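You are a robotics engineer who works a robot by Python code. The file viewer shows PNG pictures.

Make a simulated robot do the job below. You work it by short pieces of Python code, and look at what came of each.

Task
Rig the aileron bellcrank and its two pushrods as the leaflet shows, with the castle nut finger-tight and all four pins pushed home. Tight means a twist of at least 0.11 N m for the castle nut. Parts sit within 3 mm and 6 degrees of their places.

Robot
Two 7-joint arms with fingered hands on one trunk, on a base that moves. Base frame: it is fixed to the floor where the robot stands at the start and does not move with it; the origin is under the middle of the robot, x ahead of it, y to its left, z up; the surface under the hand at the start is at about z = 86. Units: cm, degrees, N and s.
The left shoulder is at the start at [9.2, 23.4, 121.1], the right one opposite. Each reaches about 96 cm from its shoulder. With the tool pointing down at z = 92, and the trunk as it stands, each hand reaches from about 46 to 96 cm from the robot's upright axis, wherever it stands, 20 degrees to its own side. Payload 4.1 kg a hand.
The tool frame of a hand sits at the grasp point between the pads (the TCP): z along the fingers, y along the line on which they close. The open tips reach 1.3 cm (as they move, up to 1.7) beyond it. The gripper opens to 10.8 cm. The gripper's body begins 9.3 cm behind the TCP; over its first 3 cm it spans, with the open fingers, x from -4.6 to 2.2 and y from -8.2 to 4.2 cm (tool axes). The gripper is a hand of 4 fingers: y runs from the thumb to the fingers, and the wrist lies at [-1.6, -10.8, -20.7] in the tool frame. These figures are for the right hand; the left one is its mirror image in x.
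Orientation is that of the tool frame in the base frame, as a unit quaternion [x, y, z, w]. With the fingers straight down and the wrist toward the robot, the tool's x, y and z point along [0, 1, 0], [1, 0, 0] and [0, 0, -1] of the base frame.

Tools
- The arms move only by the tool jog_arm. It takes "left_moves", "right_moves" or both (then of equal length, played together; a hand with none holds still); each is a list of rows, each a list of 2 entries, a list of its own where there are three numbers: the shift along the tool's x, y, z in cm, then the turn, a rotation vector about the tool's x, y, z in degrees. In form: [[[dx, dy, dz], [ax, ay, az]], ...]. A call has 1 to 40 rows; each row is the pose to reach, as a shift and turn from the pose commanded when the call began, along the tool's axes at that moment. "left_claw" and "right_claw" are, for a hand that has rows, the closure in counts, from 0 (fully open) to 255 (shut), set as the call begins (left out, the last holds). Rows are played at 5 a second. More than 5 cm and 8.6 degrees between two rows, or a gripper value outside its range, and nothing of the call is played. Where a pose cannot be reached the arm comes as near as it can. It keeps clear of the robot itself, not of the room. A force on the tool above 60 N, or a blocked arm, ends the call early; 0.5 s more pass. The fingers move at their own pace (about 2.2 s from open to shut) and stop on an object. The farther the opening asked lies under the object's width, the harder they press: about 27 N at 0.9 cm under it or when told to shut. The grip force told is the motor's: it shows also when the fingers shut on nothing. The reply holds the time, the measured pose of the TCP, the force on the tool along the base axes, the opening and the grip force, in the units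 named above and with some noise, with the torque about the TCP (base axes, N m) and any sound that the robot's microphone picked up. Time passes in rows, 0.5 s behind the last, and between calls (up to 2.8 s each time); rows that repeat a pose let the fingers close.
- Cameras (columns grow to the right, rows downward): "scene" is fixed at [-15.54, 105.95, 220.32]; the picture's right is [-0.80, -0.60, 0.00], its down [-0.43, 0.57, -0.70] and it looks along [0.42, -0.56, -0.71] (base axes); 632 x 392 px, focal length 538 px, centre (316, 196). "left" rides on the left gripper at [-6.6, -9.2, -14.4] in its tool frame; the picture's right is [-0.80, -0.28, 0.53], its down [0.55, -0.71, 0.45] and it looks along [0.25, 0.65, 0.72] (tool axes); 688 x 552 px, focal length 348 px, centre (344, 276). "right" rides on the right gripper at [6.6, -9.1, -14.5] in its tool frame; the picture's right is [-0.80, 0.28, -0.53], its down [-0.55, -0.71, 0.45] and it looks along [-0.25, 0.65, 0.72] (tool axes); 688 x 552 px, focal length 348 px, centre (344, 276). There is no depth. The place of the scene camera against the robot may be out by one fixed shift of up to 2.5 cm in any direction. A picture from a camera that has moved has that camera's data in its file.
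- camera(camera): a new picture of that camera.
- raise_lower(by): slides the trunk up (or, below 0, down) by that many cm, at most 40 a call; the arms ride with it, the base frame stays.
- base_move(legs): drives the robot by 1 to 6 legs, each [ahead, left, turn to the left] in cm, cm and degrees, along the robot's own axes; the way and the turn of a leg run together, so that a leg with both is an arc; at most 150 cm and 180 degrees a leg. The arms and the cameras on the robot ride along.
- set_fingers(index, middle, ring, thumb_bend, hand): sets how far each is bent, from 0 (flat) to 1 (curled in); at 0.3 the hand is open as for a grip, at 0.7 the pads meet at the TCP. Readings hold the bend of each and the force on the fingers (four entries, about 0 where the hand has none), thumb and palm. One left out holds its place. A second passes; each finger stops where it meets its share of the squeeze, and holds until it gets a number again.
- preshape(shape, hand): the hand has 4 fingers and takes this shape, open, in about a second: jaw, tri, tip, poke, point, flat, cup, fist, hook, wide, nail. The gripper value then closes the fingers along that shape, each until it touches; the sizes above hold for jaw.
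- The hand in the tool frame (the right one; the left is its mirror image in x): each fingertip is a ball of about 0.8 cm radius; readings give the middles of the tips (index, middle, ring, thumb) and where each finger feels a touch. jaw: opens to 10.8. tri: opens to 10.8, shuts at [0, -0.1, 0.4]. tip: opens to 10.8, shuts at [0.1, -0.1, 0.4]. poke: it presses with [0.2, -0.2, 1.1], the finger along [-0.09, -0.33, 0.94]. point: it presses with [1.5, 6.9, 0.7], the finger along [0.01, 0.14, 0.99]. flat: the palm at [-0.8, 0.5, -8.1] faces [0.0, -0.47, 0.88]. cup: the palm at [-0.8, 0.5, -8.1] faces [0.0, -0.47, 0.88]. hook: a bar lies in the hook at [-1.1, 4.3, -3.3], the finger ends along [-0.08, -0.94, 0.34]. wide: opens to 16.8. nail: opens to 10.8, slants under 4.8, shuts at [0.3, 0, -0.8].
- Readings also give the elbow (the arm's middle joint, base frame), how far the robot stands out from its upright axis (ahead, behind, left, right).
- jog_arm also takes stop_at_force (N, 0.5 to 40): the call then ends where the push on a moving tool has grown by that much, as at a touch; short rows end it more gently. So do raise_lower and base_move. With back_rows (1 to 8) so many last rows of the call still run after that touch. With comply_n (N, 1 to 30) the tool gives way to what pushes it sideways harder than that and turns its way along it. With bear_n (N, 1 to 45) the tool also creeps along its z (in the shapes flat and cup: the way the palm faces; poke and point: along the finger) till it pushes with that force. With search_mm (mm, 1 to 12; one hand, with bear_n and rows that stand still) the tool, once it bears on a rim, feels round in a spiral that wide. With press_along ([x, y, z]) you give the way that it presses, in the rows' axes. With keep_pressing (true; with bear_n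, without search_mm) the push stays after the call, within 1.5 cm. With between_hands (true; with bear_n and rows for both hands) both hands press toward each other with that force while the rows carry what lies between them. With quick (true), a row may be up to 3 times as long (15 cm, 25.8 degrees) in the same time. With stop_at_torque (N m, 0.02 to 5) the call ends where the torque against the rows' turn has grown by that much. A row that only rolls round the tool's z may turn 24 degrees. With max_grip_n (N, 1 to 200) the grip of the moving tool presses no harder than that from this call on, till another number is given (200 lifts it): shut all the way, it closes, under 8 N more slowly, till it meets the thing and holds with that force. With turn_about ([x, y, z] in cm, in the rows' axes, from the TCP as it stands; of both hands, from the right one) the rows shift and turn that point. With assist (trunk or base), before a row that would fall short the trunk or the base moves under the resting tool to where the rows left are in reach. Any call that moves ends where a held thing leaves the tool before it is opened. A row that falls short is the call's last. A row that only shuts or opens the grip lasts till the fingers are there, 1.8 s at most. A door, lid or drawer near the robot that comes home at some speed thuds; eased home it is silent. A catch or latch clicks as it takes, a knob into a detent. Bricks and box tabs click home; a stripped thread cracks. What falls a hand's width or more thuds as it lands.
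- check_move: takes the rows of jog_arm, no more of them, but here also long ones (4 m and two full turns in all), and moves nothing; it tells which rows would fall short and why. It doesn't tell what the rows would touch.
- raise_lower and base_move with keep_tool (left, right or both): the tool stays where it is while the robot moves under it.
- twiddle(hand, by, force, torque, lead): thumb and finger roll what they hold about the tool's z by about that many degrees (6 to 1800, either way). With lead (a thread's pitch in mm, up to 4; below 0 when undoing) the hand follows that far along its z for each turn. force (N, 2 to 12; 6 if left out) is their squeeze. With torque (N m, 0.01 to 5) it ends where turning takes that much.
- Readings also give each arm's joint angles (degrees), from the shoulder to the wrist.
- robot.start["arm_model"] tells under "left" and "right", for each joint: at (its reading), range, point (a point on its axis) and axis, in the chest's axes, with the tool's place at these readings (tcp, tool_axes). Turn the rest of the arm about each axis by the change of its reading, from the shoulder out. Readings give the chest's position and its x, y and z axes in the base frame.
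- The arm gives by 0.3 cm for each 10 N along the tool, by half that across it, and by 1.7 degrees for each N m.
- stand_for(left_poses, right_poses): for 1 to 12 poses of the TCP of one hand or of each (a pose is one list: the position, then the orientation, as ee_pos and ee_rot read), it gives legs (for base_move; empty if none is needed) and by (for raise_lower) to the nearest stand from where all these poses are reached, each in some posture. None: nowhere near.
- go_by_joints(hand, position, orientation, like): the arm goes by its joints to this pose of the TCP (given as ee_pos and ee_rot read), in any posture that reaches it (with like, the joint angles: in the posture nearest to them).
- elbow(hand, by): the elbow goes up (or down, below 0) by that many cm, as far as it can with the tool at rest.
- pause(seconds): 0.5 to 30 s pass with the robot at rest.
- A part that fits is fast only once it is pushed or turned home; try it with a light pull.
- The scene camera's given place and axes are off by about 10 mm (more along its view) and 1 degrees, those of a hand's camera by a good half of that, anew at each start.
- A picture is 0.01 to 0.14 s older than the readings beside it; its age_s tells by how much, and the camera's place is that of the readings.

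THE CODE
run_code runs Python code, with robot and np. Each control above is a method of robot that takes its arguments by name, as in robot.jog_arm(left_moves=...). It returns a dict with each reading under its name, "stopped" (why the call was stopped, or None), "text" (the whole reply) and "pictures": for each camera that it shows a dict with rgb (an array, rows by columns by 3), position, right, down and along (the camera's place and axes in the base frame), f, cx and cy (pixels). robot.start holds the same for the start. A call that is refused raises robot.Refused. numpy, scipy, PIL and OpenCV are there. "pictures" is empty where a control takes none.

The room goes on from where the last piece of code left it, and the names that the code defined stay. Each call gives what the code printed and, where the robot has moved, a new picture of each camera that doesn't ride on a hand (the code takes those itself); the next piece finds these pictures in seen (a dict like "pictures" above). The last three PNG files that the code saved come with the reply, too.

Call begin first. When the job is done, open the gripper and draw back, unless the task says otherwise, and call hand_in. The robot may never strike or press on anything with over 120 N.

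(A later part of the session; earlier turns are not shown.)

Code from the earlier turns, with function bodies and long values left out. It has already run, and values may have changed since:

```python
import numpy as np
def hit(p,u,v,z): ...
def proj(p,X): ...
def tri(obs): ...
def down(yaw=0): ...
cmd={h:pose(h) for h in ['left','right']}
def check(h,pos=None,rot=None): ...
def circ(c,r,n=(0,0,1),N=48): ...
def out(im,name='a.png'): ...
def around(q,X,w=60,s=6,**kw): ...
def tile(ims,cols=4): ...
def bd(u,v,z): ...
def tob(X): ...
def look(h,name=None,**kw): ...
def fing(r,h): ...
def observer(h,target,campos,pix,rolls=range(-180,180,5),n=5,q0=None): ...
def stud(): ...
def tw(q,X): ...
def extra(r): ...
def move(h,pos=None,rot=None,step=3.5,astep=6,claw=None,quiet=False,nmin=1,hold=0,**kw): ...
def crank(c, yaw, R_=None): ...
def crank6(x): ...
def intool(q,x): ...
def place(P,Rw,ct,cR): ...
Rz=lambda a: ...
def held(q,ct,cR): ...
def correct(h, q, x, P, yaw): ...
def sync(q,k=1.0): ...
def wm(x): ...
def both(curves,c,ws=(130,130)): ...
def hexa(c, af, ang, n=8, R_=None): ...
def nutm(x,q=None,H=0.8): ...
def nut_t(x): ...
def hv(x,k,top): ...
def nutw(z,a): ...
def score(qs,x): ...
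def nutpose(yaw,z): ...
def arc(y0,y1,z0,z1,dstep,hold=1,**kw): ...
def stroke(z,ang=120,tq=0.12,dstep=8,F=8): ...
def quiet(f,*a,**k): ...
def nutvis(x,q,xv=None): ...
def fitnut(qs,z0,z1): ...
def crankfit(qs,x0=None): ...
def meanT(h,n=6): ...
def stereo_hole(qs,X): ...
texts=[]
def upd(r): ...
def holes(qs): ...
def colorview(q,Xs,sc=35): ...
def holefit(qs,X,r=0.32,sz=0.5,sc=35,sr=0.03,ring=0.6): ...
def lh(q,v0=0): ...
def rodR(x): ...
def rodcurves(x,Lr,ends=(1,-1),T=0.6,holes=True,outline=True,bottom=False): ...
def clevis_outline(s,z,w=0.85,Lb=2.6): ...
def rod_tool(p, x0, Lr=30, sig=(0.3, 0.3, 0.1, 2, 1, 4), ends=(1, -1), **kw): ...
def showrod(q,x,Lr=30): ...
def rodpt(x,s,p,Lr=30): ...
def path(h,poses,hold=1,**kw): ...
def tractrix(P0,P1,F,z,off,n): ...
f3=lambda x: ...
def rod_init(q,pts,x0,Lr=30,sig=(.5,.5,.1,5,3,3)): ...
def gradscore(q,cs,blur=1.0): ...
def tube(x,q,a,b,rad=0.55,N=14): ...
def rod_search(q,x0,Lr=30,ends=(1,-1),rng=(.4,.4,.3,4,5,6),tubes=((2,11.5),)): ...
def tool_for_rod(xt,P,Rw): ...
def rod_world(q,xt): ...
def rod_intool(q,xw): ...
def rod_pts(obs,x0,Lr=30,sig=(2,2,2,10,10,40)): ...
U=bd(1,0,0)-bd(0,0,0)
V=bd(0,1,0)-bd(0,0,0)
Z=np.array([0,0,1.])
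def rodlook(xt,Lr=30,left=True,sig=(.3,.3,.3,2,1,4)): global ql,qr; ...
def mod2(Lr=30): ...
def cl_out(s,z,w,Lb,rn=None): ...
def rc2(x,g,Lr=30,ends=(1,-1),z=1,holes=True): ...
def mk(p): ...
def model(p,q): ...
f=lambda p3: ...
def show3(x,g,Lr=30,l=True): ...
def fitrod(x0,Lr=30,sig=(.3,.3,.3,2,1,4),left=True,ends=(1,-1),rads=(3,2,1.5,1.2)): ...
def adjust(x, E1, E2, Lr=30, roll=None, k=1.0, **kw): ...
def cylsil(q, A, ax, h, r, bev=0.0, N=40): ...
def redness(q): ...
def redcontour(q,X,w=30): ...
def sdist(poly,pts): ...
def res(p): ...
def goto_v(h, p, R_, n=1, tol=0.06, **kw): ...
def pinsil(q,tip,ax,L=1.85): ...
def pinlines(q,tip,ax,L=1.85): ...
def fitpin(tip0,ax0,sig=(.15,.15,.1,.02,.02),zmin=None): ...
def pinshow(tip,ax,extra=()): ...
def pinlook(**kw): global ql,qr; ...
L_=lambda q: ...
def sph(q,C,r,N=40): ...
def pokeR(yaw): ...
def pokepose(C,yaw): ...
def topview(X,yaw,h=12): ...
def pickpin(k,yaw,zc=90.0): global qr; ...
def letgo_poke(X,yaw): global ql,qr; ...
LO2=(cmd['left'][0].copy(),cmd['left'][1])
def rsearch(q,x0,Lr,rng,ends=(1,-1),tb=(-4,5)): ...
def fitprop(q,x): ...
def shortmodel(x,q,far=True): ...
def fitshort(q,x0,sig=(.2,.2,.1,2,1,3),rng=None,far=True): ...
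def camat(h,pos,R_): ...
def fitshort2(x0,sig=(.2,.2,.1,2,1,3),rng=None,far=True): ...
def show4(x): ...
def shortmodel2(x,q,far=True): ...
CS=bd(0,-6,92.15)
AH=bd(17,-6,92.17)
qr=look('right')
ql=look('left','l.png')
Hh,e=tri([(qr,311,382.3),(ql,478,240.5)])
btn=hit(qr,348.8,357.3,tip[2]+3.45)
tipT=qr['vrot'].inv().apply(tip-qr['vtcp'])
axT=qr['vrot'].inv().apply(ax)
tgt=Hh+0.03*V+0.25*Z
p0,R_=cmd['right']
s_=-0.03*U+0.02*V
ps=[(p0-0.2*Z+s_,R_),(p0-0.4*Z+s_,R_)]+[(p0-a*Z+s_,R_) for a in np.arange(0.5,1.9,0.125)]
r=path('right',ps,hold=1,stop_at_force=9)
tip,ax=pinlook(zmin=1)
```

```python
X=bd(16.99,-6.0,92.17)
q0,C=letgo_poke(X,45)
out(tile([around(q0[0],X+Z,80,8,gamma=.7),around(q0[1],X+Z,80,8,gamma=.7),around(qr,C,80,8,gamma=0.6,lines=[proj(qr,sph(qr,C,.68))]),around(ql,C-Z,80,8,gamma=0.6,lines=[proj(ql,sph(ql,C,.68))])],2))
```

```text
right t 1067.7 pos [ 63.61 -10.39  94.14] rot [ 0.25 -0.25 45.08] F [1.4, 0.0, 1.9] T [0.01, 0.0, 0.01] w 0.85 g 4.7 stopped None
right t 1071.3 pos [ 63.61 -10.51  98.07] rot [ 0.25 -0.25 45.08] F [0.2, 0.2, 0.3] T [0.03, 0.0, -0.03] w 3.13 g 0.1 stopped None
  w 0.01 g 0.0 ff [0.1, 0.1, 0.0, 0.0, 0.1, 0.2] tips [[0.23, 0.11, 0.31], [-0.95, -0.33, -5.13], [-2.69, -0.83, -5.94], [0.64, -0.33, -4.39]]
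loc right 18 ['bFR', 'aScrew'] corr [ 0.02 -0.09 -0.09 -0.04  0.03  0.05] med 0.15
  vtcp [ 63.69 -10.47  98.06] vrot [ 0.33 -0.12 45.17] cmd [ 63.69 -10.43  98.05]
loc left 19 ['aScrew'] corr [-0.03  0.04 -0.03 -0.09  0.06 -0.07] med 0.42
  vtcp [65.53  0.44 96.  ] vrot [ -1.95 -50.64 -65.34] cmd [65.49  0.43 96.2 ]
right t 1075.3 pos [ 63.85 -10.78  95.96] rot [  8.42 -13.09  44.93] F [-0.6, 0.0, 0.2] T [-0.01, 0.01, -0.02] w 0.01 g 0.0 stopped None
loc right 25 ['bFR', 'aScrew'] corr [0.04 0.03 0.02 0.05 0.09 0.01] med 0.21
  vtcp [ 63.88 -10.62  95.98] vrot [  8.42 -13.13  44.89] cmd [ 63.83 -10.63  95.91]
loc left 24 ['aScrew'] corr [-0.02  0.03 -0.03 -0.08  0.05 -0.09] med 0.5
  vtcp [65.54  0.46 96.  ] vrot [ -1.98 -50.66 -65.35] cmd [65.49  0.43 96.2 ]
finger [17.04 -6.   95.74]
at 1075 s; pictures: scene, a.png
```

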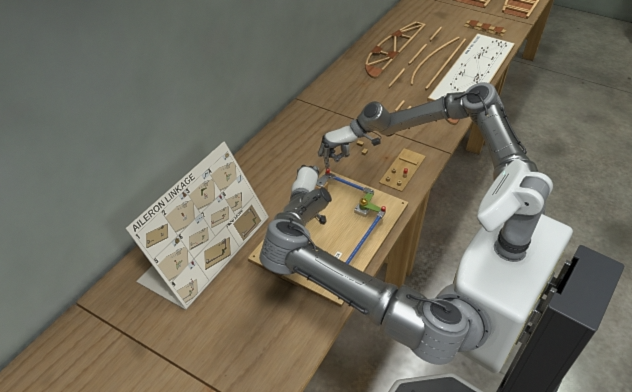

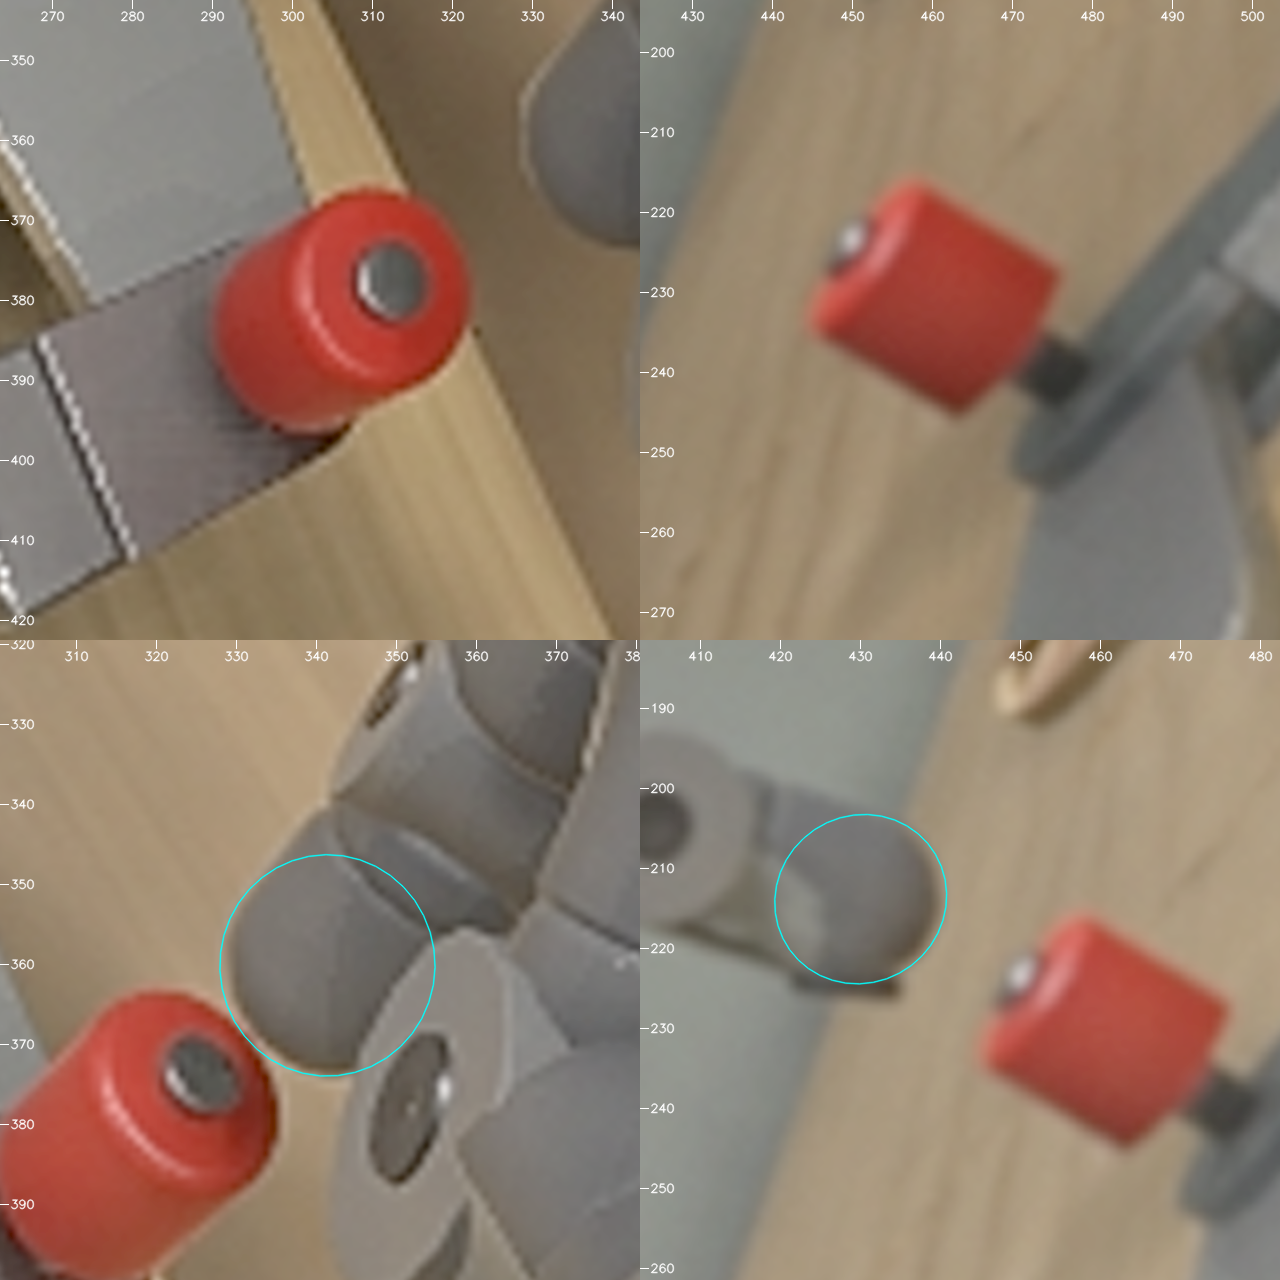

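```python
move('right',cmd['right'][0]-0.5*Z-0.04*U,step=0.25)
r=move('right',cmd['right'][0]-1.75*Z,step=0.12,stop_at_force=15); fing(r,'right'); snap='snap' in r['text']
move('right',cmd['right'][0]+2.5*Z,step=0.8)
qr=look('right'); ql=look('left')
out(tile([around(qr,X+Z,80,8,gamma=.7),around(ql,X+Z*.5,80,8,gamma=.7)],2),'b.png')
if snap:
    move('right',cmd['right'][0]+4*Z,step=2)
    upd(robot.preshape(shape='tri',hand='right'))
    move('right',np.r_[bd(12,-12,0)[:2],100.5],down(50),claw=188)
    pickpin('pin3',50)
    pl2=LO2[0]+7*U-5*V+1.0*Z; q=camat('left',pl2,LO2[1]); print(tob(pl2),tob(q['position']),proj(q,CS),check('left',pl2,LO2[1]))
```

```text
right t 1076.1 pos [ 63.78 -10.69  95.52] rot [  8.43 -13.1   44.88] F [-0.1, 0.2, 0.4] T [0.04, 0.03, -0.03] w 0.01 g 0.1 stopped None
  [cmd reset] [ 63.87 -10.57  94.43]
right t 1079.6 pos [ 63.86 -10.63  94.54] rot [  8.51 -13.51  44.87] F [1.1, -0.5, 12.2] T [0.08, 0.01, 0.01] w 0.01 g 0.0 stopped None
    ['heard: snap']
  w 0.01 g 0.0 ff [12.5, 0.1, 0.0, 0.1, 0.1, 0.0] tips [[0.29, -0.08, 0.25], [-0.95, -0.33, -5.13], [-2.69, -0.83, -5.94], [0.64, -0.33, -4.39]]
right t 1080.9 pos [ 63.88 -10.61  96.25] rot [  8.34 -13.01  44.78] F [0.4, -0.2, 0.4] T [0.02, -0.02, -0.04] w 0.01 g 0.1 stopped None
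loc right 24 ['bFR', 'aScrew'] corr [ 0.01 -0.01  0.21  0.07 -0.06  0.03] med 0.15
  vtcp [ 63.87 -10.62  96.12] vrot [  8.43 -13.16  44.91] cmd [ 63.87 -10.57  96.93]
loc left 23 ['aScrew'] corr [-0.01  0.04 -0.04 -0.11  0.06 -0.1 ] med 0.41
  vtcp [65.54  0.44 96.01] vrot [ -1.99 -50.65 -65.35] cmd [65.49  0.43 96.2 ]
  [cmd reset] [ 63.78 -10.57 100.13]
right t 1081.8 pos [ 63.78 -10.57 100.13] rot [  8.34 -13.17  44.77] F [-0.9, -0.2, -0.6] T [-0.01, -0.05, -0.01] w 0.01 g 0.0 stopped None
right t 1083.8 pos [ 59.3  -17.   100.63] rot [-0.17 -0.17 49.65] F [0.1, 0.2, 0.4] T [0.0, 0.0, -0.01] w 5.33 g 0.0 stopped None
right t 1085.7 pos [ 44.12 -31.12  99.  ] rot [-0.33  0.   50.12] F [-1.0, 0.4, -0.5] T [0.02, -0.02, 0.02] w 2.85 g 0.1 stopped None
right t 1086.8 pos [ 43.84 -31.35  92.63] rot [-0.33  0.17 50.12] F [-0.1, 0.5, -0.1] T [-0.01, 0.02, 0.03] w 2.85 g 0.0 stopped None
loc right 54 ['s2', 'bFR', 'aScrew', 'bNR'] corr [-0.14 -0.04  0.03  0.08 -0.01  0.01] med 1.14
  vtcp [ 43.9  -31.24  92.63] vrot [-0.2   0.21 50.11] cmd [ 43.97 -31.2   92.5 ]
fit [44.06, -31.022] med 0.36 n 24
pin at [ 44.06 -31.02] [0.02 0.05]
right t 1087.9 pos [ 43.95 -31.18  89.98] rot [-0.33  0.17 50.12] F [-1.0, -0.4, -0.3] T [0.04, 0.0, 0.02] w 2.85 g 0.1 stopped None
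loc right 42 ['s2', 'bFR', 'aScrew', 'bNR'] corr [-0.03 -0.03  0.08  0.13  0.06 -0.07] med 0.56
  vtcp [ 43.97 -31.18  89.99] vrot [-0.24  0.24 50.06] cmd [ 43.97 -31.2   90.  ]
  w 0.85 g 6.9 ff [3.1, 3.4, 0.1, 0.0, 5.3, 0.1] tips [[0.92, 0.92, 0.39], [-0.98, 0.93, 0.47], [-2.65, -0.4, -7.15], [0.1, -1.25, 0.36]]
right t 1091.0 pos [ 43.93 -31.17  89.99] rot [-0.33  0.17 50.12] F [-0.3, 0.6, 0.8] T [-0.02, 0.01, -0.01] w 0.85 g 6.9 stopped None
right t 1092.9 pos [ 43.95 -31.26  92.39] rot [-0.33  0.17 50.12] F [-0.5, 0.1, -1.2] T [0.02, 0.02, -0.02] w 0.88 g 6.8 stopped None
right t 1095.0 pos [ 44.02 -31.16 100.02] rot [-0.33  0.17 50.12] F [0.0, 0.9, -0.2] T [0.04, 0.0, -0.03] w 0.87 g 7.1 stopped None
  w 0.87 g 7.1 ff [3.2, 3.7, 0.0, 0.1, 5.0, 0.0] tips [[0.92, 0.92, 0.39], [-0.88, 1.04, 0.43], [-2.65, -0.4, -7.15], [0.02, -1.3, 0.29]]
loc right 58 ['s2', 'bFR', 'aScrew', 'bNR'] corr [0.02 0.02 0.04 0.05 0.04 0.04] med 0.76
  vtcp [ 44.06 -31.11  99.98] vrot [-0.21  0.18 50.08] cmd [ 43.97 -31.2  100.  ]
[ 9.97  3.66 97.1 ] [-3. 14. 99.] [597.5  151.16] True
at 1095 s; pictures: scene, b.png
```

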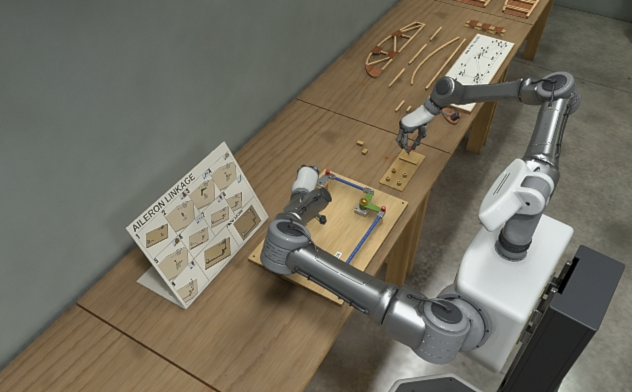

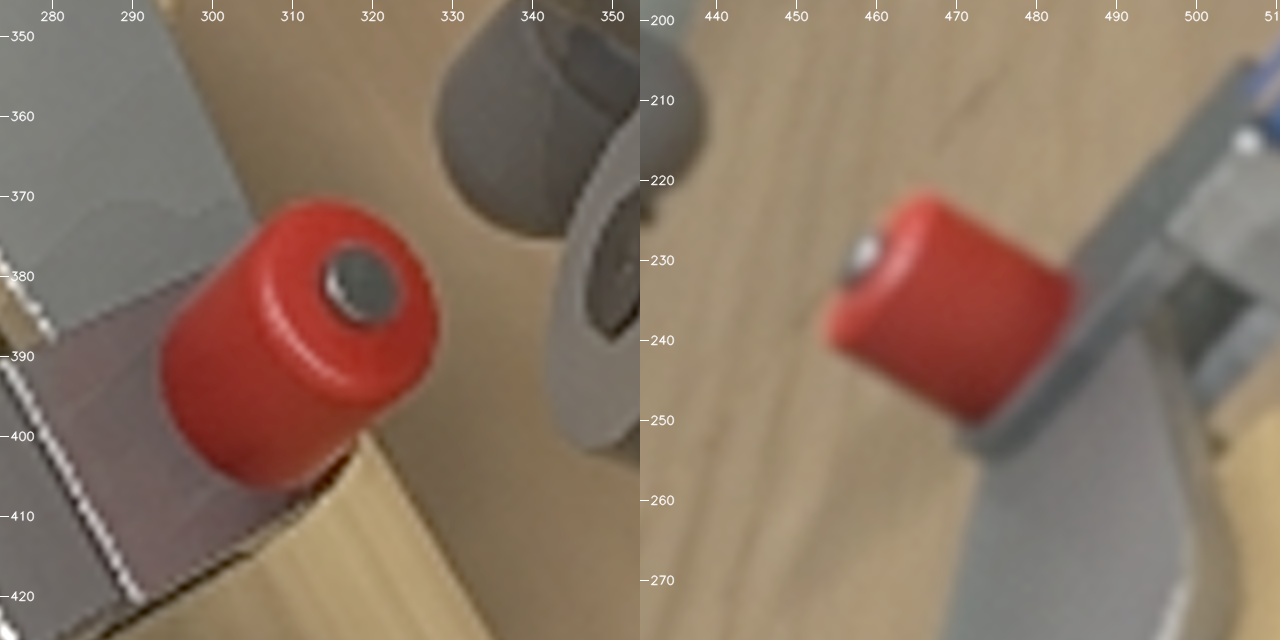

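```python
pl2=LO2[0]+4*U-4.5*V+1.0*Z
move('left',cmd['left'][0]+3*Z,step=1.5); move('left',pl2+2*Z,LO2[1],step=2); move('left',pl2,step=1,hold=1)
R_=down(45)
move('right',np.r_[bd(0,-9,0)[:2],100],R_,step=2.5)
r=move('right',np.r_[CS[:2],96.3],R_,step=1.2,hold=1); fing(r,'right')
qr=look('right'); ql=look('left','l.png')
out(tile([around(qr,qr['vtcp']-[0,0,2],80,8,gamma=0.7),around(ql,qr['vtcp']-[0,0,3.0],80,8,gamma=0.7)],2))
```

```text
left t 1096.1 pos [65.49  0.37 98.99] rot [ -2.03 -50.68 -65.19] F [0.2, 0.2, 0.5] T [-0.02, -0.02, -0.03] w 0.0 g 0.0 stopped None
left t 1098.7 pos [52.52 -1.35 99.07] rot [  0.09 -50.37 -61.62] F [0.1, 0.2, 0.5] T [-0.03, 0.0, -0.02] w 0.0 g 0.0 stopped None
left t 1100.6 pos [52.78 -1.14 96.92] rot [  0.18 -50.29 -61.63] F [0.2, 0.0, -0.7] T [-0.01, 0.02, 0.01] w 0.0 g 0.0 stopped None
right t 1103.2 pos [ 47.16 -15.19  99.93] rot [-0.17  0.   44.97] F [-0.1, -1.9, -0.9] T [-0.01, 0.0, 0.0] w 0.79 g 7.3 stopped None
right t 1104.7 pos [ 46.72 -12.17  96.39] rot [-0.17  0.   44.97] F [0.9, 0.2, 0.2] T [-0.03, 0.04, 0.02] w 0.87 g 7.0 stopped None
  w 0.87 g 7.0 ff [3.2, 2.7, 0.1, 0.1, 4.7, 0.0] tips [[0.91, 0.85, 0.41], [-1.0, 1.01, 0.47], [-2.65, -0.4, -7.15], [-0.06, -1.34, 0.22]]
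loc right 41 ['s2'] corr [-0.09  0.02  0.07  0.09  0.06  0.01] med 0.23
  vtcp [ 46.8  -12.13  96.28] vrot [ 0.04  0.06 45.02] cmd [ 46.73 -12.16  96.3 ]
loc left 17 ['s1', 's2', 'bFR', 'aScrew'] corr [ 0.04  0.    0.01 -0.02  0.12 -0.03] med 0.36
  vtcp [52.66 -1.32 96.94] vrot [  0.11 -50.28 -61.54] cmd [52.57 -1.31 97.1 ]
at 1105 s; pictures: scene, l.png, a.png
```

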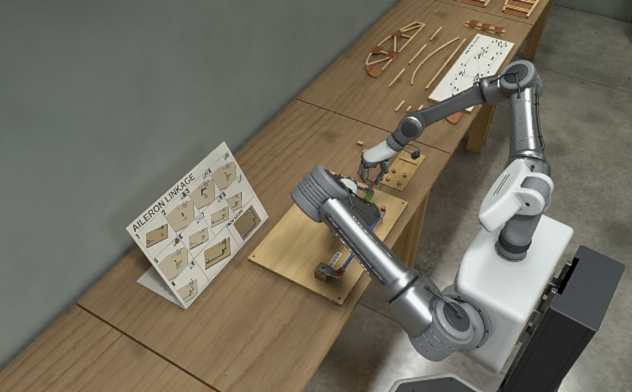

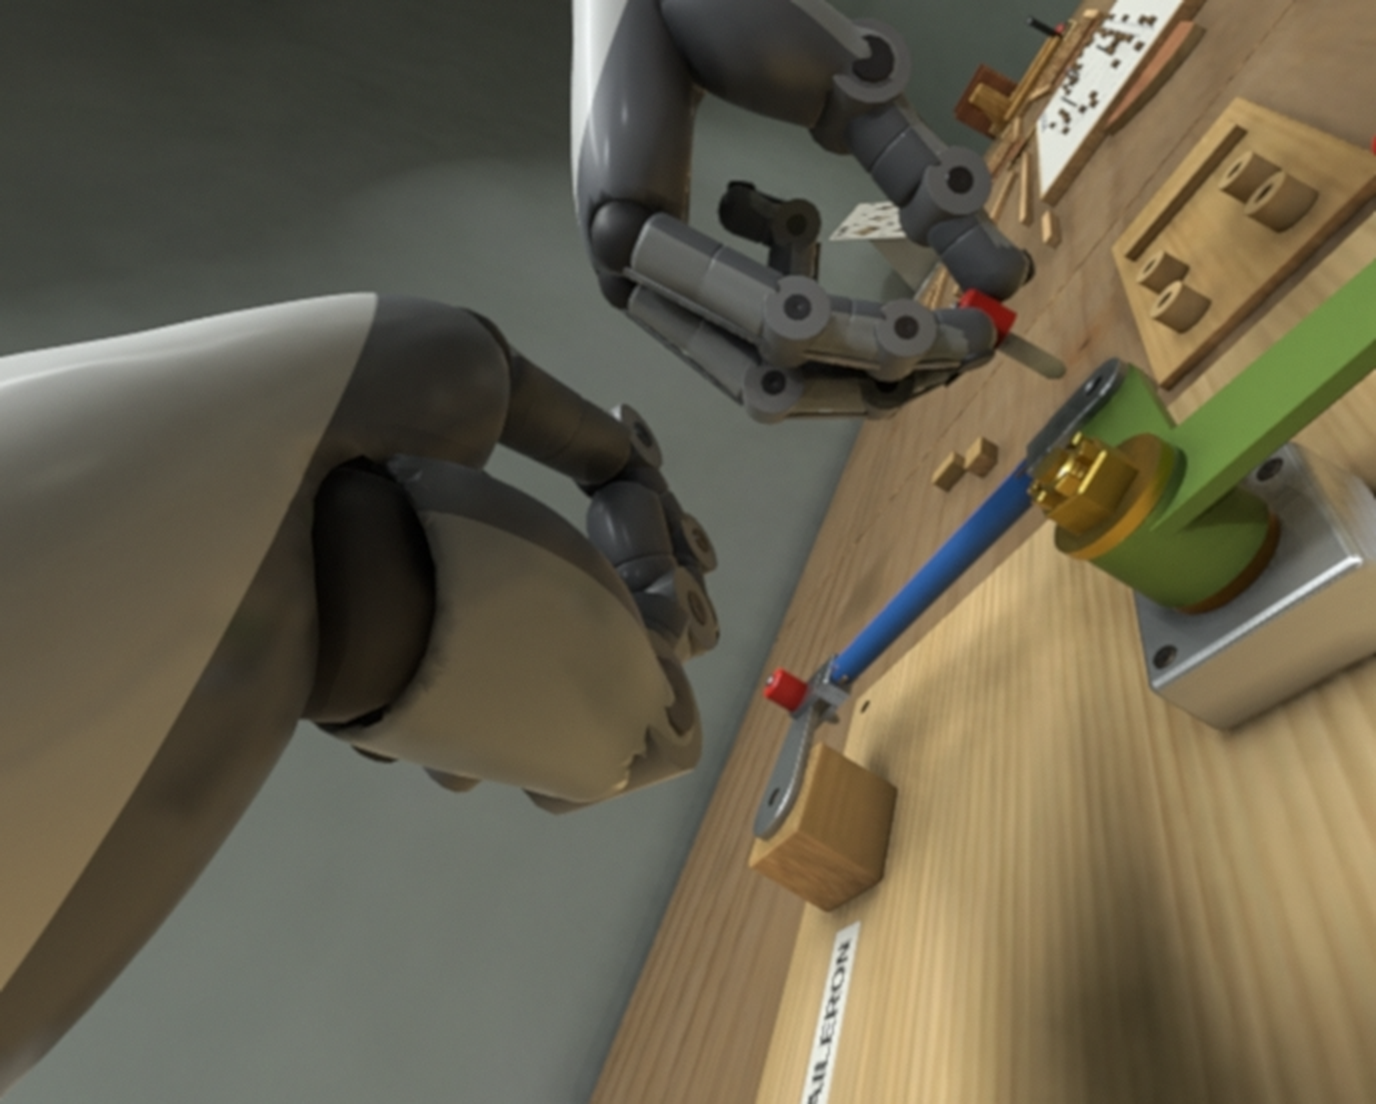

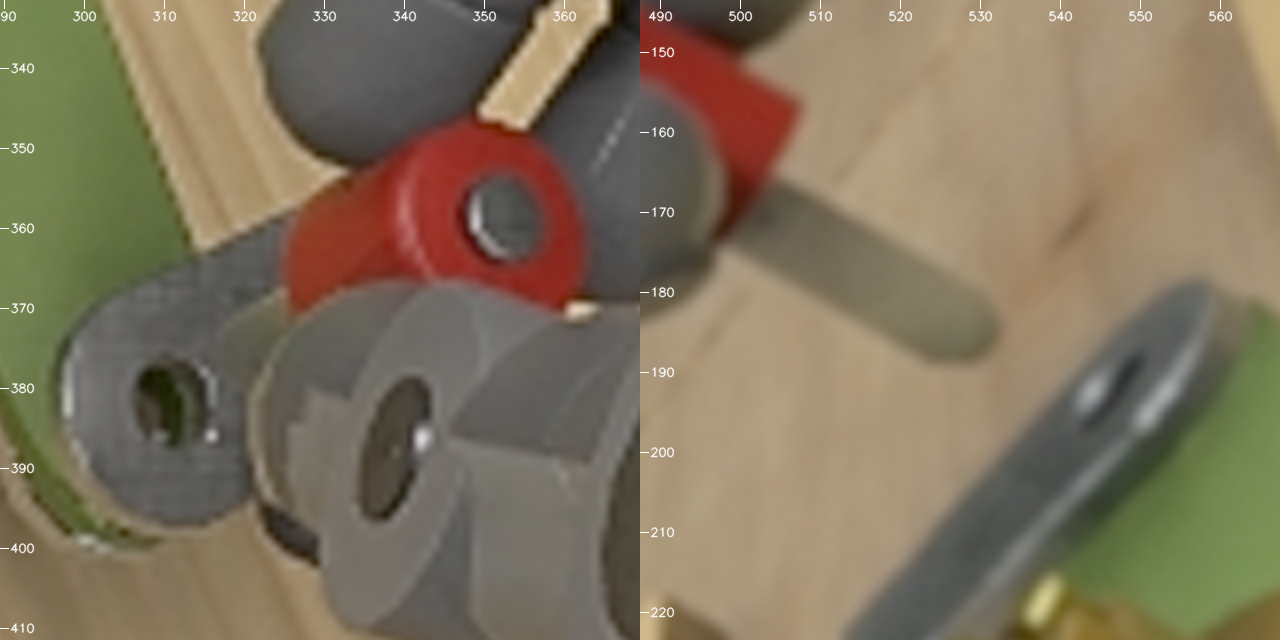

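```python
tip,e=tri([(ql,531,186.3),(qr,319.3,376.7)]); print(tob(tip),e)
Hh,e=tri([(qr,311,381.6),(ql,546.5,192.5)]); print('hole',tob(Hh),e,tob(hit(qr,311,381.6,92.15)))
btn=hit(qr,353,358.3,tip[2]+3.45); print('button',tob(btn)); ax=(btn-tip)/np.linalg.norm(btn-tip)
tipT=qr['vrot'].inv().apply(tip-qr['vtcp']); axT=qr['vrot'].inv().apply(ax); print(tipT,axT)
tgt=Hh-0.02*U+0.25*Z
move('right',cmd['right'][0]+tgt-tip,step=0.3,hold=1)
tip,ax=pinlook(); print('tgt',tob(tgt))
out(pinshow(tip,ax,[circ(Hh,.33)]))
```

```text
[ 0.1  -5.95 93.06] [[-0.1, 0.1], [-0.1, 0.1]]
hole [-0.01 -5.99 92.19] [[-0.1, 0.1], [-0.2, 0.1]] [ 0.02 -5.99 92.15]
button [ 0.18 -5.89 96.51]
[-0.01  0.04  3.22] [ 0.    0.03 -1.  ]
right t 1106.0 pos [ 46.74 -12.14  95.75] rot [-0.17  0.   44.97] F [-0.3, 0.3, 0.4] T [-0.02, -0.02, -0.03] w 0.88 g 6.7 stopped None
loc right 48 ['s1', 's2'] corr [-0.05 -0.03  0.03  0.01 -0.07  0.02] med 0.27
  vtcp [ 46.77 -12.17  95.58] vrot [ 0.06  0.04 45.02] cmd [ 46.61 -12.21  95.68]
loc left 15 ['s1', 's2', 'bFR', 'aScrew'] corr [ 0.04  0.    0.01 -0.02  0.12 -0.03] med 0.24
  vtcp [52.68 -1.3  96.93] vrot [  0.09 -50.28 -61.53] cmd [52.57 -1.31 97.1 ]
fit [46.796, -12.173, 92.352, 0.019, 0.019] med 0.39 n 46
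tip [ 0.06 -6.02 92.35] ax [0.02 0.02 1.  ]
tgt [-0.03 -5.99 92.44]
at 1106 s; pictures: scene, a.png
```

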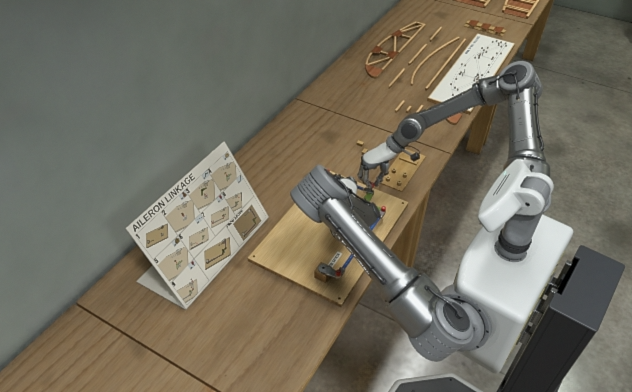

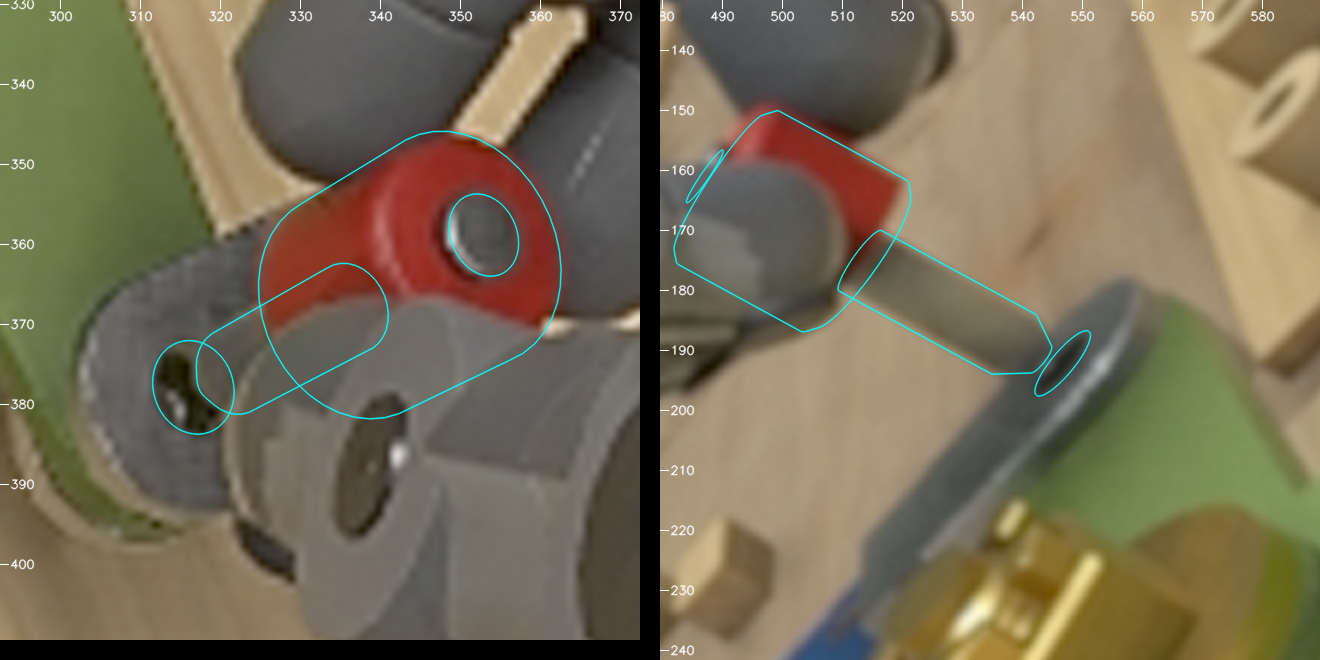

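```python
p0,R_=cmd['right']; s_=-0.09*U+0.02*V
ps=[(p0+s_,R_),(p0-0.15*Z+s_,R_),(p0-0.35*Z+s_,R_)]+[(p0-a*Z+s_,R_) for a in np.arange(0.47,1.85,0.125)]
r=path('right',ps,hold=1,stop_at_force=9); fing(r,'right'); extra(r)
tip,ax=pinlook(zmin=1)
out(pinshow(tip,ax,[circ(CS,.33)]))
```

```text
right t 1109.7 pos [ 46.66 -12.14  93.81] rot [-0.08 -0.08 44.97] F [0.3, -1.0, 4.4] T [-0.02, 0.0, 0.01] w 0.95 g 7.1 stopped None
  w 0.95 g 7.1 ff [3.2, 3.8, 0.1, 0.0, 6.0, 0.0] tips [[0.86, 0.9, 0.34], [-1.0, 1.01, 0.47], [-2.65, -0.4, -7.15], [0.03, -1.2, 0.27]]
[]
loc right 42 ['s2'] corr [-0.04  0.03 -0.04 -0.01  0.09  0.01] med 0.27
  vtcp [ 46.7  -12.17  93.92] vrot [ 0.03 -0.02 45.05] cmd [ 46.52 -12.2   93.83]
loc left 14 ['s1', 's2', 'bFR', 'aScrew'] corr [ 0.04 -0.01  0.01 -0.01  0.11 -0.02] med 0.26
  vtcp [52.67 -1.3  96.94] vrot [  0.12 -50.29 -61.52] cmd [52.57 -1.31 97.1 ]
fit [46.818, -12.19, 91.003, -0.052, 0.018] med 0.29 n 35
tip [ 0.08 -6.04 91.  ] ax [-0.05  0.02  1.  ]
at 1110 s; pictures: scene, a.png
```

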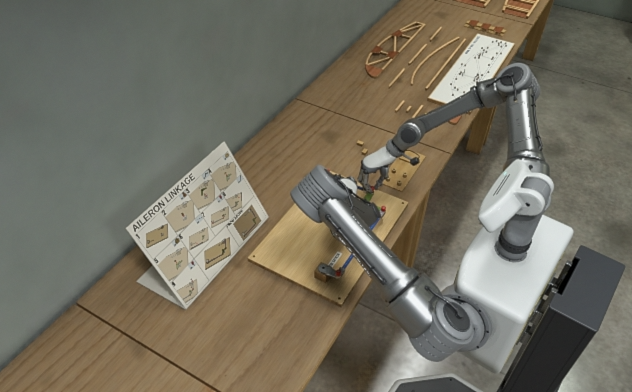

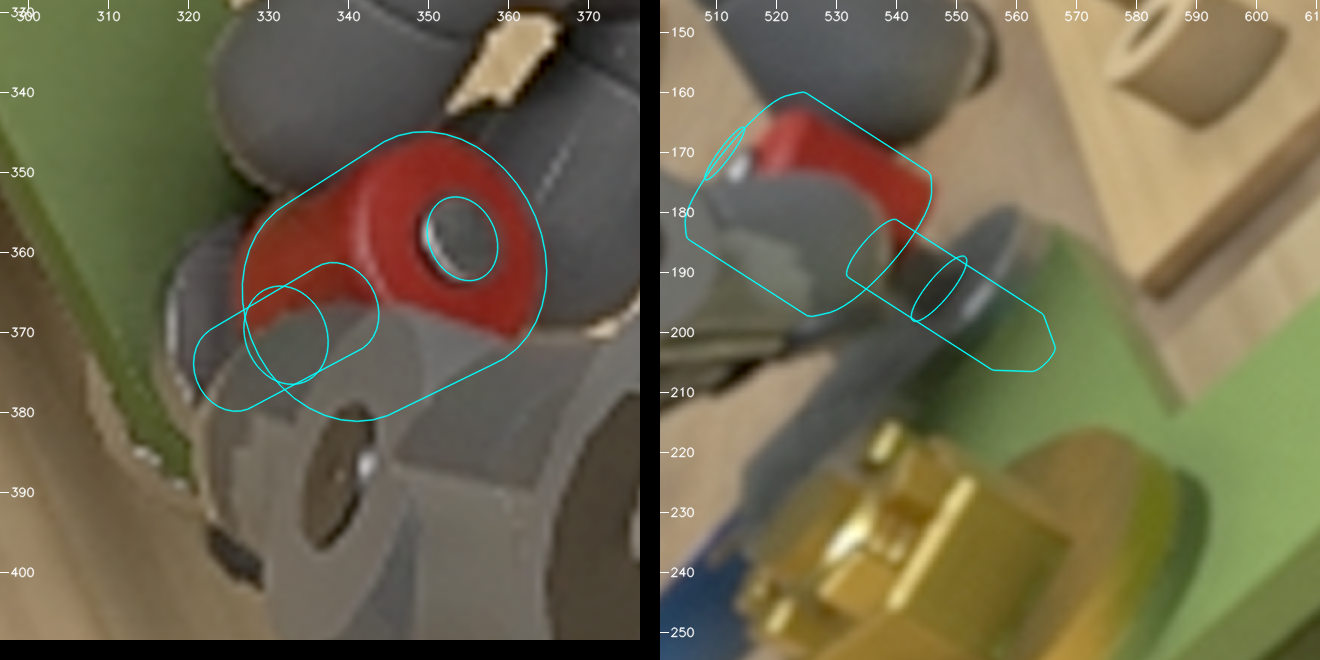

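```python
X=bd(0.0,-6.0,92.15)
q0,C=letgo_poke(X,45)
out(tile([around(q0[0],X+Z,80,8,gamma=.7),around(q0[1],X+Z,80,8,gamma=.7),around(qr,C,80,8,gamma=0.6,lines=[proj(qr,sph(qr,C,.68))]),around(ql,C-Z,80,8,gamma=0.6,lines=[proj(ql,sph(ql,C,.68))])],2))
```

```text
right t 1110.6 pos [ 46.73 -12.3   94.04] rot [-0.17  0.   44.97] F [-0.3, -0.2, 0.2] T [0.03, 0.0, 0.02] w 0.93 g 6.6 stopped None
right t 1114.0 pos [ 46.58 -12.3   98.07] rot [-0.08 -0.08 44.97] F [-0.2, -0.3, 0.2] T [0.01, -0.01, -0.01] w 3.03 g 0.0 stopped None
  w 0.0 g 0.0 ff [0.1, 0.0, 0.0, 0.1, 0.0, 0.0] tips [[0.17, 0.08, 0.41], [-1.02, -0.35, -5.09], [-2.58, -0.7, -5.92], [0.67, -0.29, -4.34]]
loc right 39 ['s2'] corr [ 0.04 -0.01  0.03  0.   -0.02 -0.03] med 0.28
  vtcp [ 46.66 -12.18  98.04] vrot [ 0.01  0.09 45.01] cmd [ 46.52 -12.2   98.08]
loc left 18 ['s1', 's2', 'bFR', 'aScrew'] corr [ 0.04  0.    0.01 -0.02  0.12 -0.04] med 0.46
  vtcp [52.69 -1.3  96.93] vrot [  0.09 -50.28 -61.53] cmd [52.57 -1.31 97.1 ]
right t 1118.2 pos [ 46.97 -12.43  95.89] rot [  8.67 -13.01  44.52] F [0.5, -0.2, 0.5] T [-0.02, 0.02, 0.03] w 0.0 g 0.0 stopped None
loc right 49 ['s2', 'kScrew'] corr [ 0.07 -0.03  0.04 -0.04 -0.09 -0.  ] med 0.35
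  vtcp [ 46.97 -12.44  95.89] vrot [  8.68 -13.12  44.44] cmd [ 46.94 -12.45  95.89]
loc left 17 ['s1', 's2', 'bFR', 'aScrew'] corr [ 0.04  0.01  0.01 -0.01  0.13 -0.02] med 0.24
  vtcp [52.67 -1.32 96.91] vrot [  0.1  -50.26 -61.52] cmd [52.57 -1.31 97.1 ]
finger [ 0.03 -5.99 95.64]
at 1118 s; pictures: scene, a.png
```

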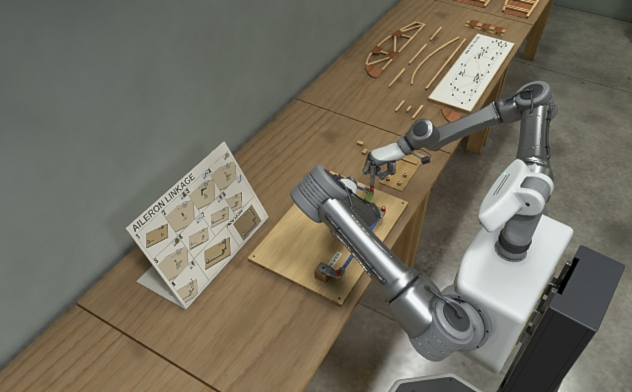

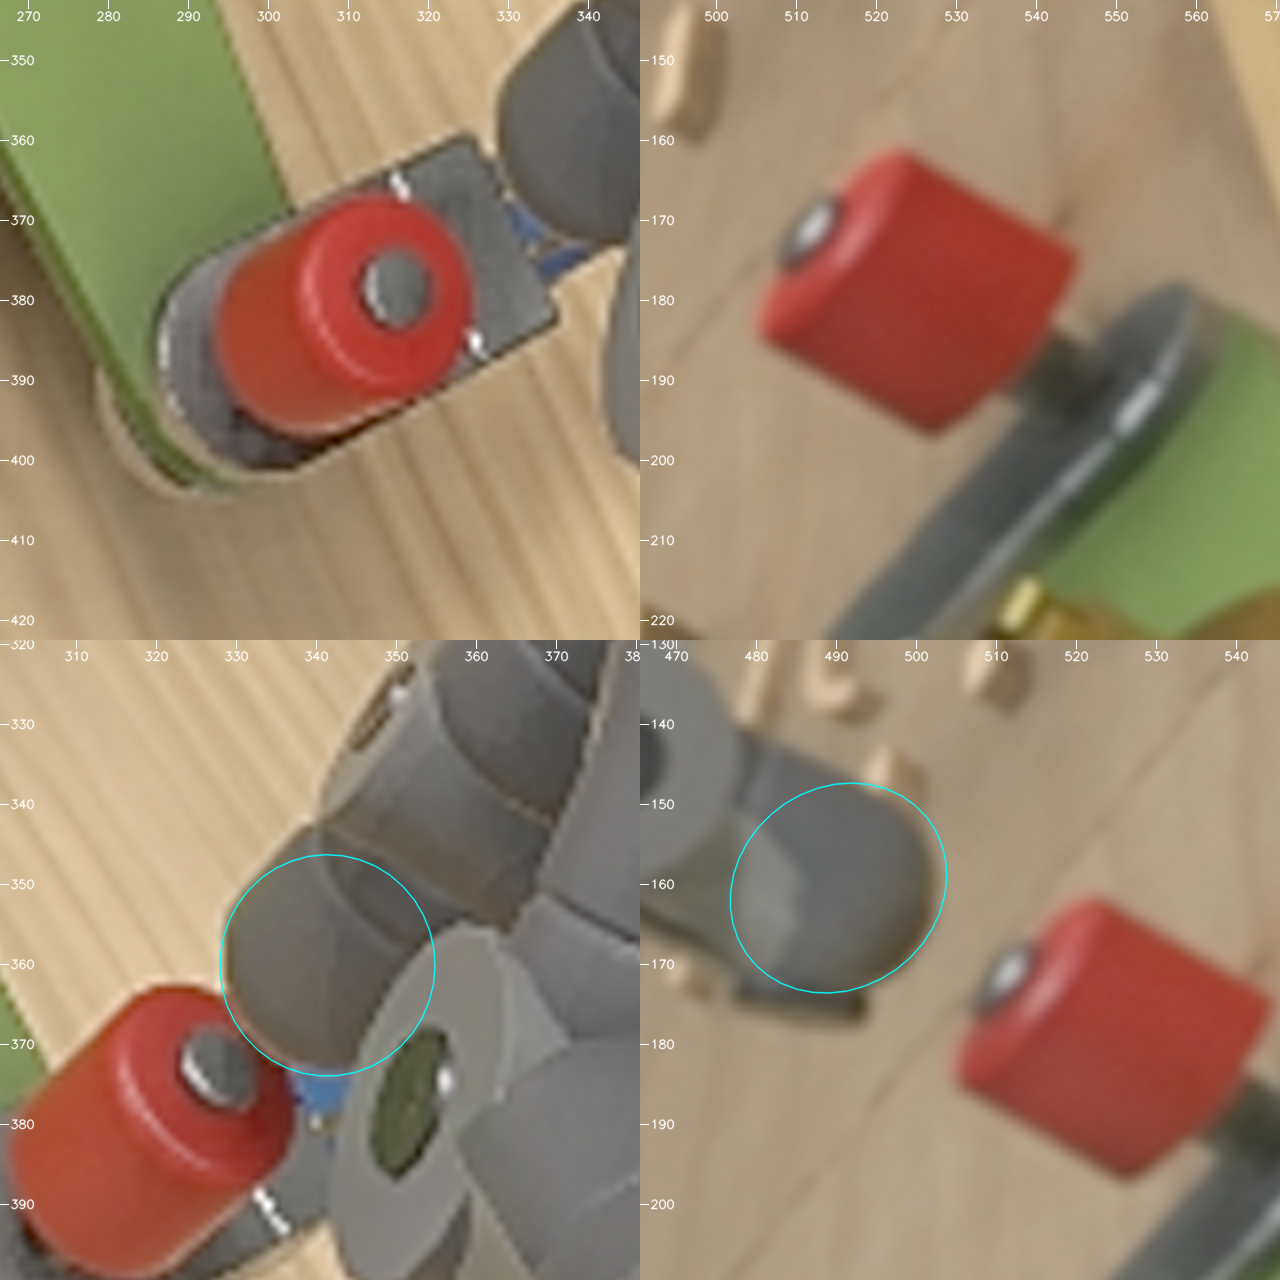

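```python
p0=cmd['right'][0].copy()
move('right',p0-0.45*Z,step=0.25)
r=move('right',p0-2.15*Z,step=0.12,stop_at_force=15); fing(r,'right')
move('right',cmd['right'][0]+2.5*Z,step=0.8)
qr=look('right'); sync(qr); ql=look('left')
out(tile([around(qr,X+Z,80,8,gamma=.7),around(ql,X+Z*.5,80,8,gamma=.7),around(qr,bd(0,0,92.5),80,8,gamma=.7),around(ql,bd(0,0,91.6),160,4,gamma=.7)],2),'b.png')
```

```text
right t 1118.9 pos [ 46.95 -12.51  95.44] rot [  8.67 -13.01  44.52] F [-0.5, -0.3, 1.0] T [-0.01, 0.02, 0.01] w 0.0 g 0.0 stopped None
right t 1122.1 pos [ 46.93 -12.42  94.18] rot [  8.75 -13.25  44.51] F [2.2, 0.9, 9.6] T [0.07, -0.07, 0.0] w 0.0 g 0.1 stopped None
    ['heard: snap']
  w 0.0 g 0.1 ff [9.4, 0.1, 0.1, 0.1, 0.1, 0.1] tips [[0.19, 0.09, 0.34], [-1.02, -0.35, -5.09], [-2.58, -0.7, -5.92], [0.67, -0.29, -4.34]]
right t 1123.3 pos [ 46.79 -12.41  96.26] rot [  8.59 -13.09  44.37] F [0.1, -0.6, 1.0] T [0.04, -0.01, -0.02] w 0.0 g 0.0 stopped None
loc right 43 ['s2', 'kScrew'] corr [ 0.    0.   -0.05 -0.    0.03  0.02] med 0.45
  vtcp [ 46.91 -12.42  96.28] vrot [  8.66 -13.14  44.44] cmd [ 46.94 -12.45  96.24]
loc left 19 ['s1', 's2', 'bFR', 'aScrew'] corr [ 0.04  0.    0.   -0.03  0.12 -0.02] med 0.34
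  vtcp [52.66 -1.33 96.93] vrot [  0.1  -50.29 -61.5 ] cmd [52.57 -1.31 97.1 ]
at 1123 s; pictures: scene, b.png
```

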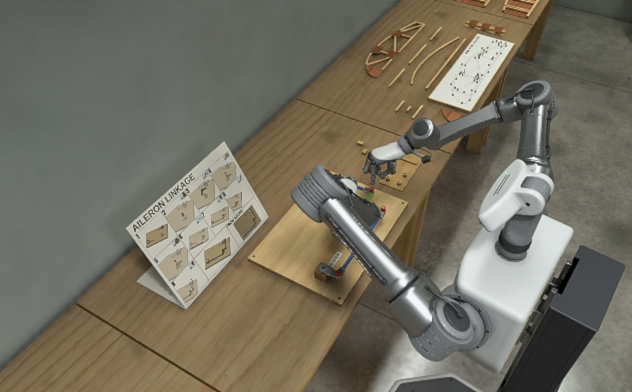

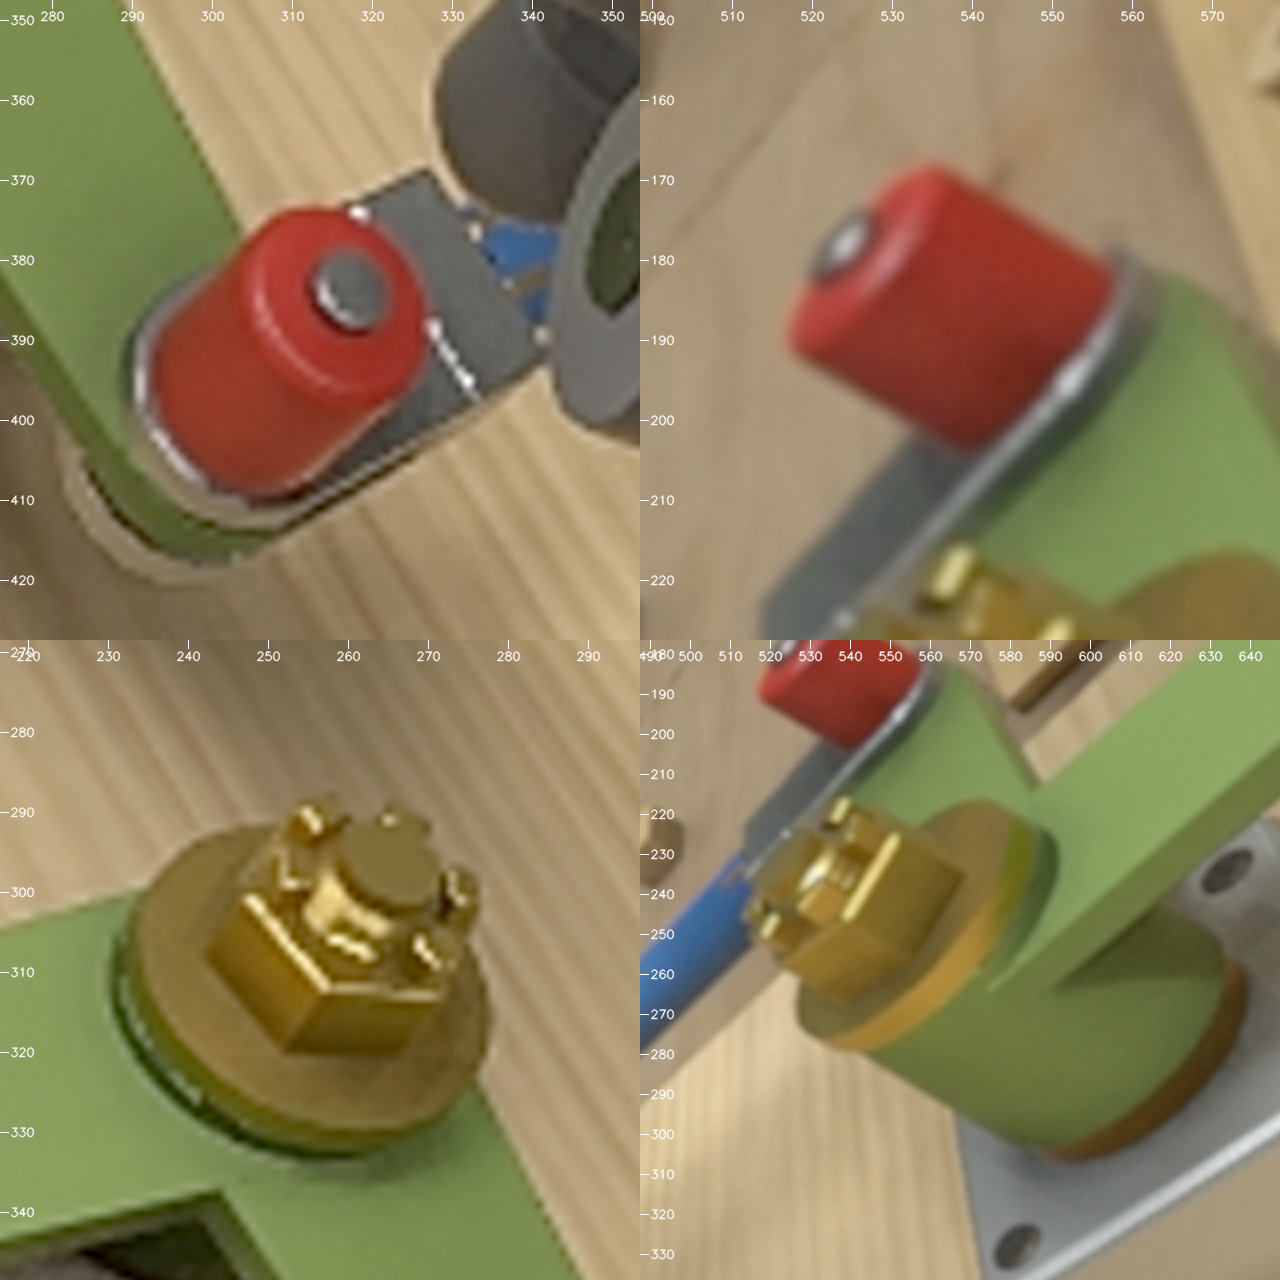

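```python
xn=fitnut([qr,ql],92.9,93.9) if 0 else None
try:
    xn=fitnut([qr,ql],92.0,92.6); print(xn)
except Exception as e: print(e)
print([ (i,[l for l in t.split('\n') if l.startswith('heard')]) for i,t in enumerate(texts) if 'heard' in t])
```

```text
fit [92.366, 19.957, 0.015, 0.048] med 0.22 n 81
[92.37 19.96  0.01  0.05]
[(135, ['heard: snap']), (165, ['heard: snap']), (230, ['heard: snap']), (255, ['heard: snap'])]
at 1123 s; pictures: a.png
```

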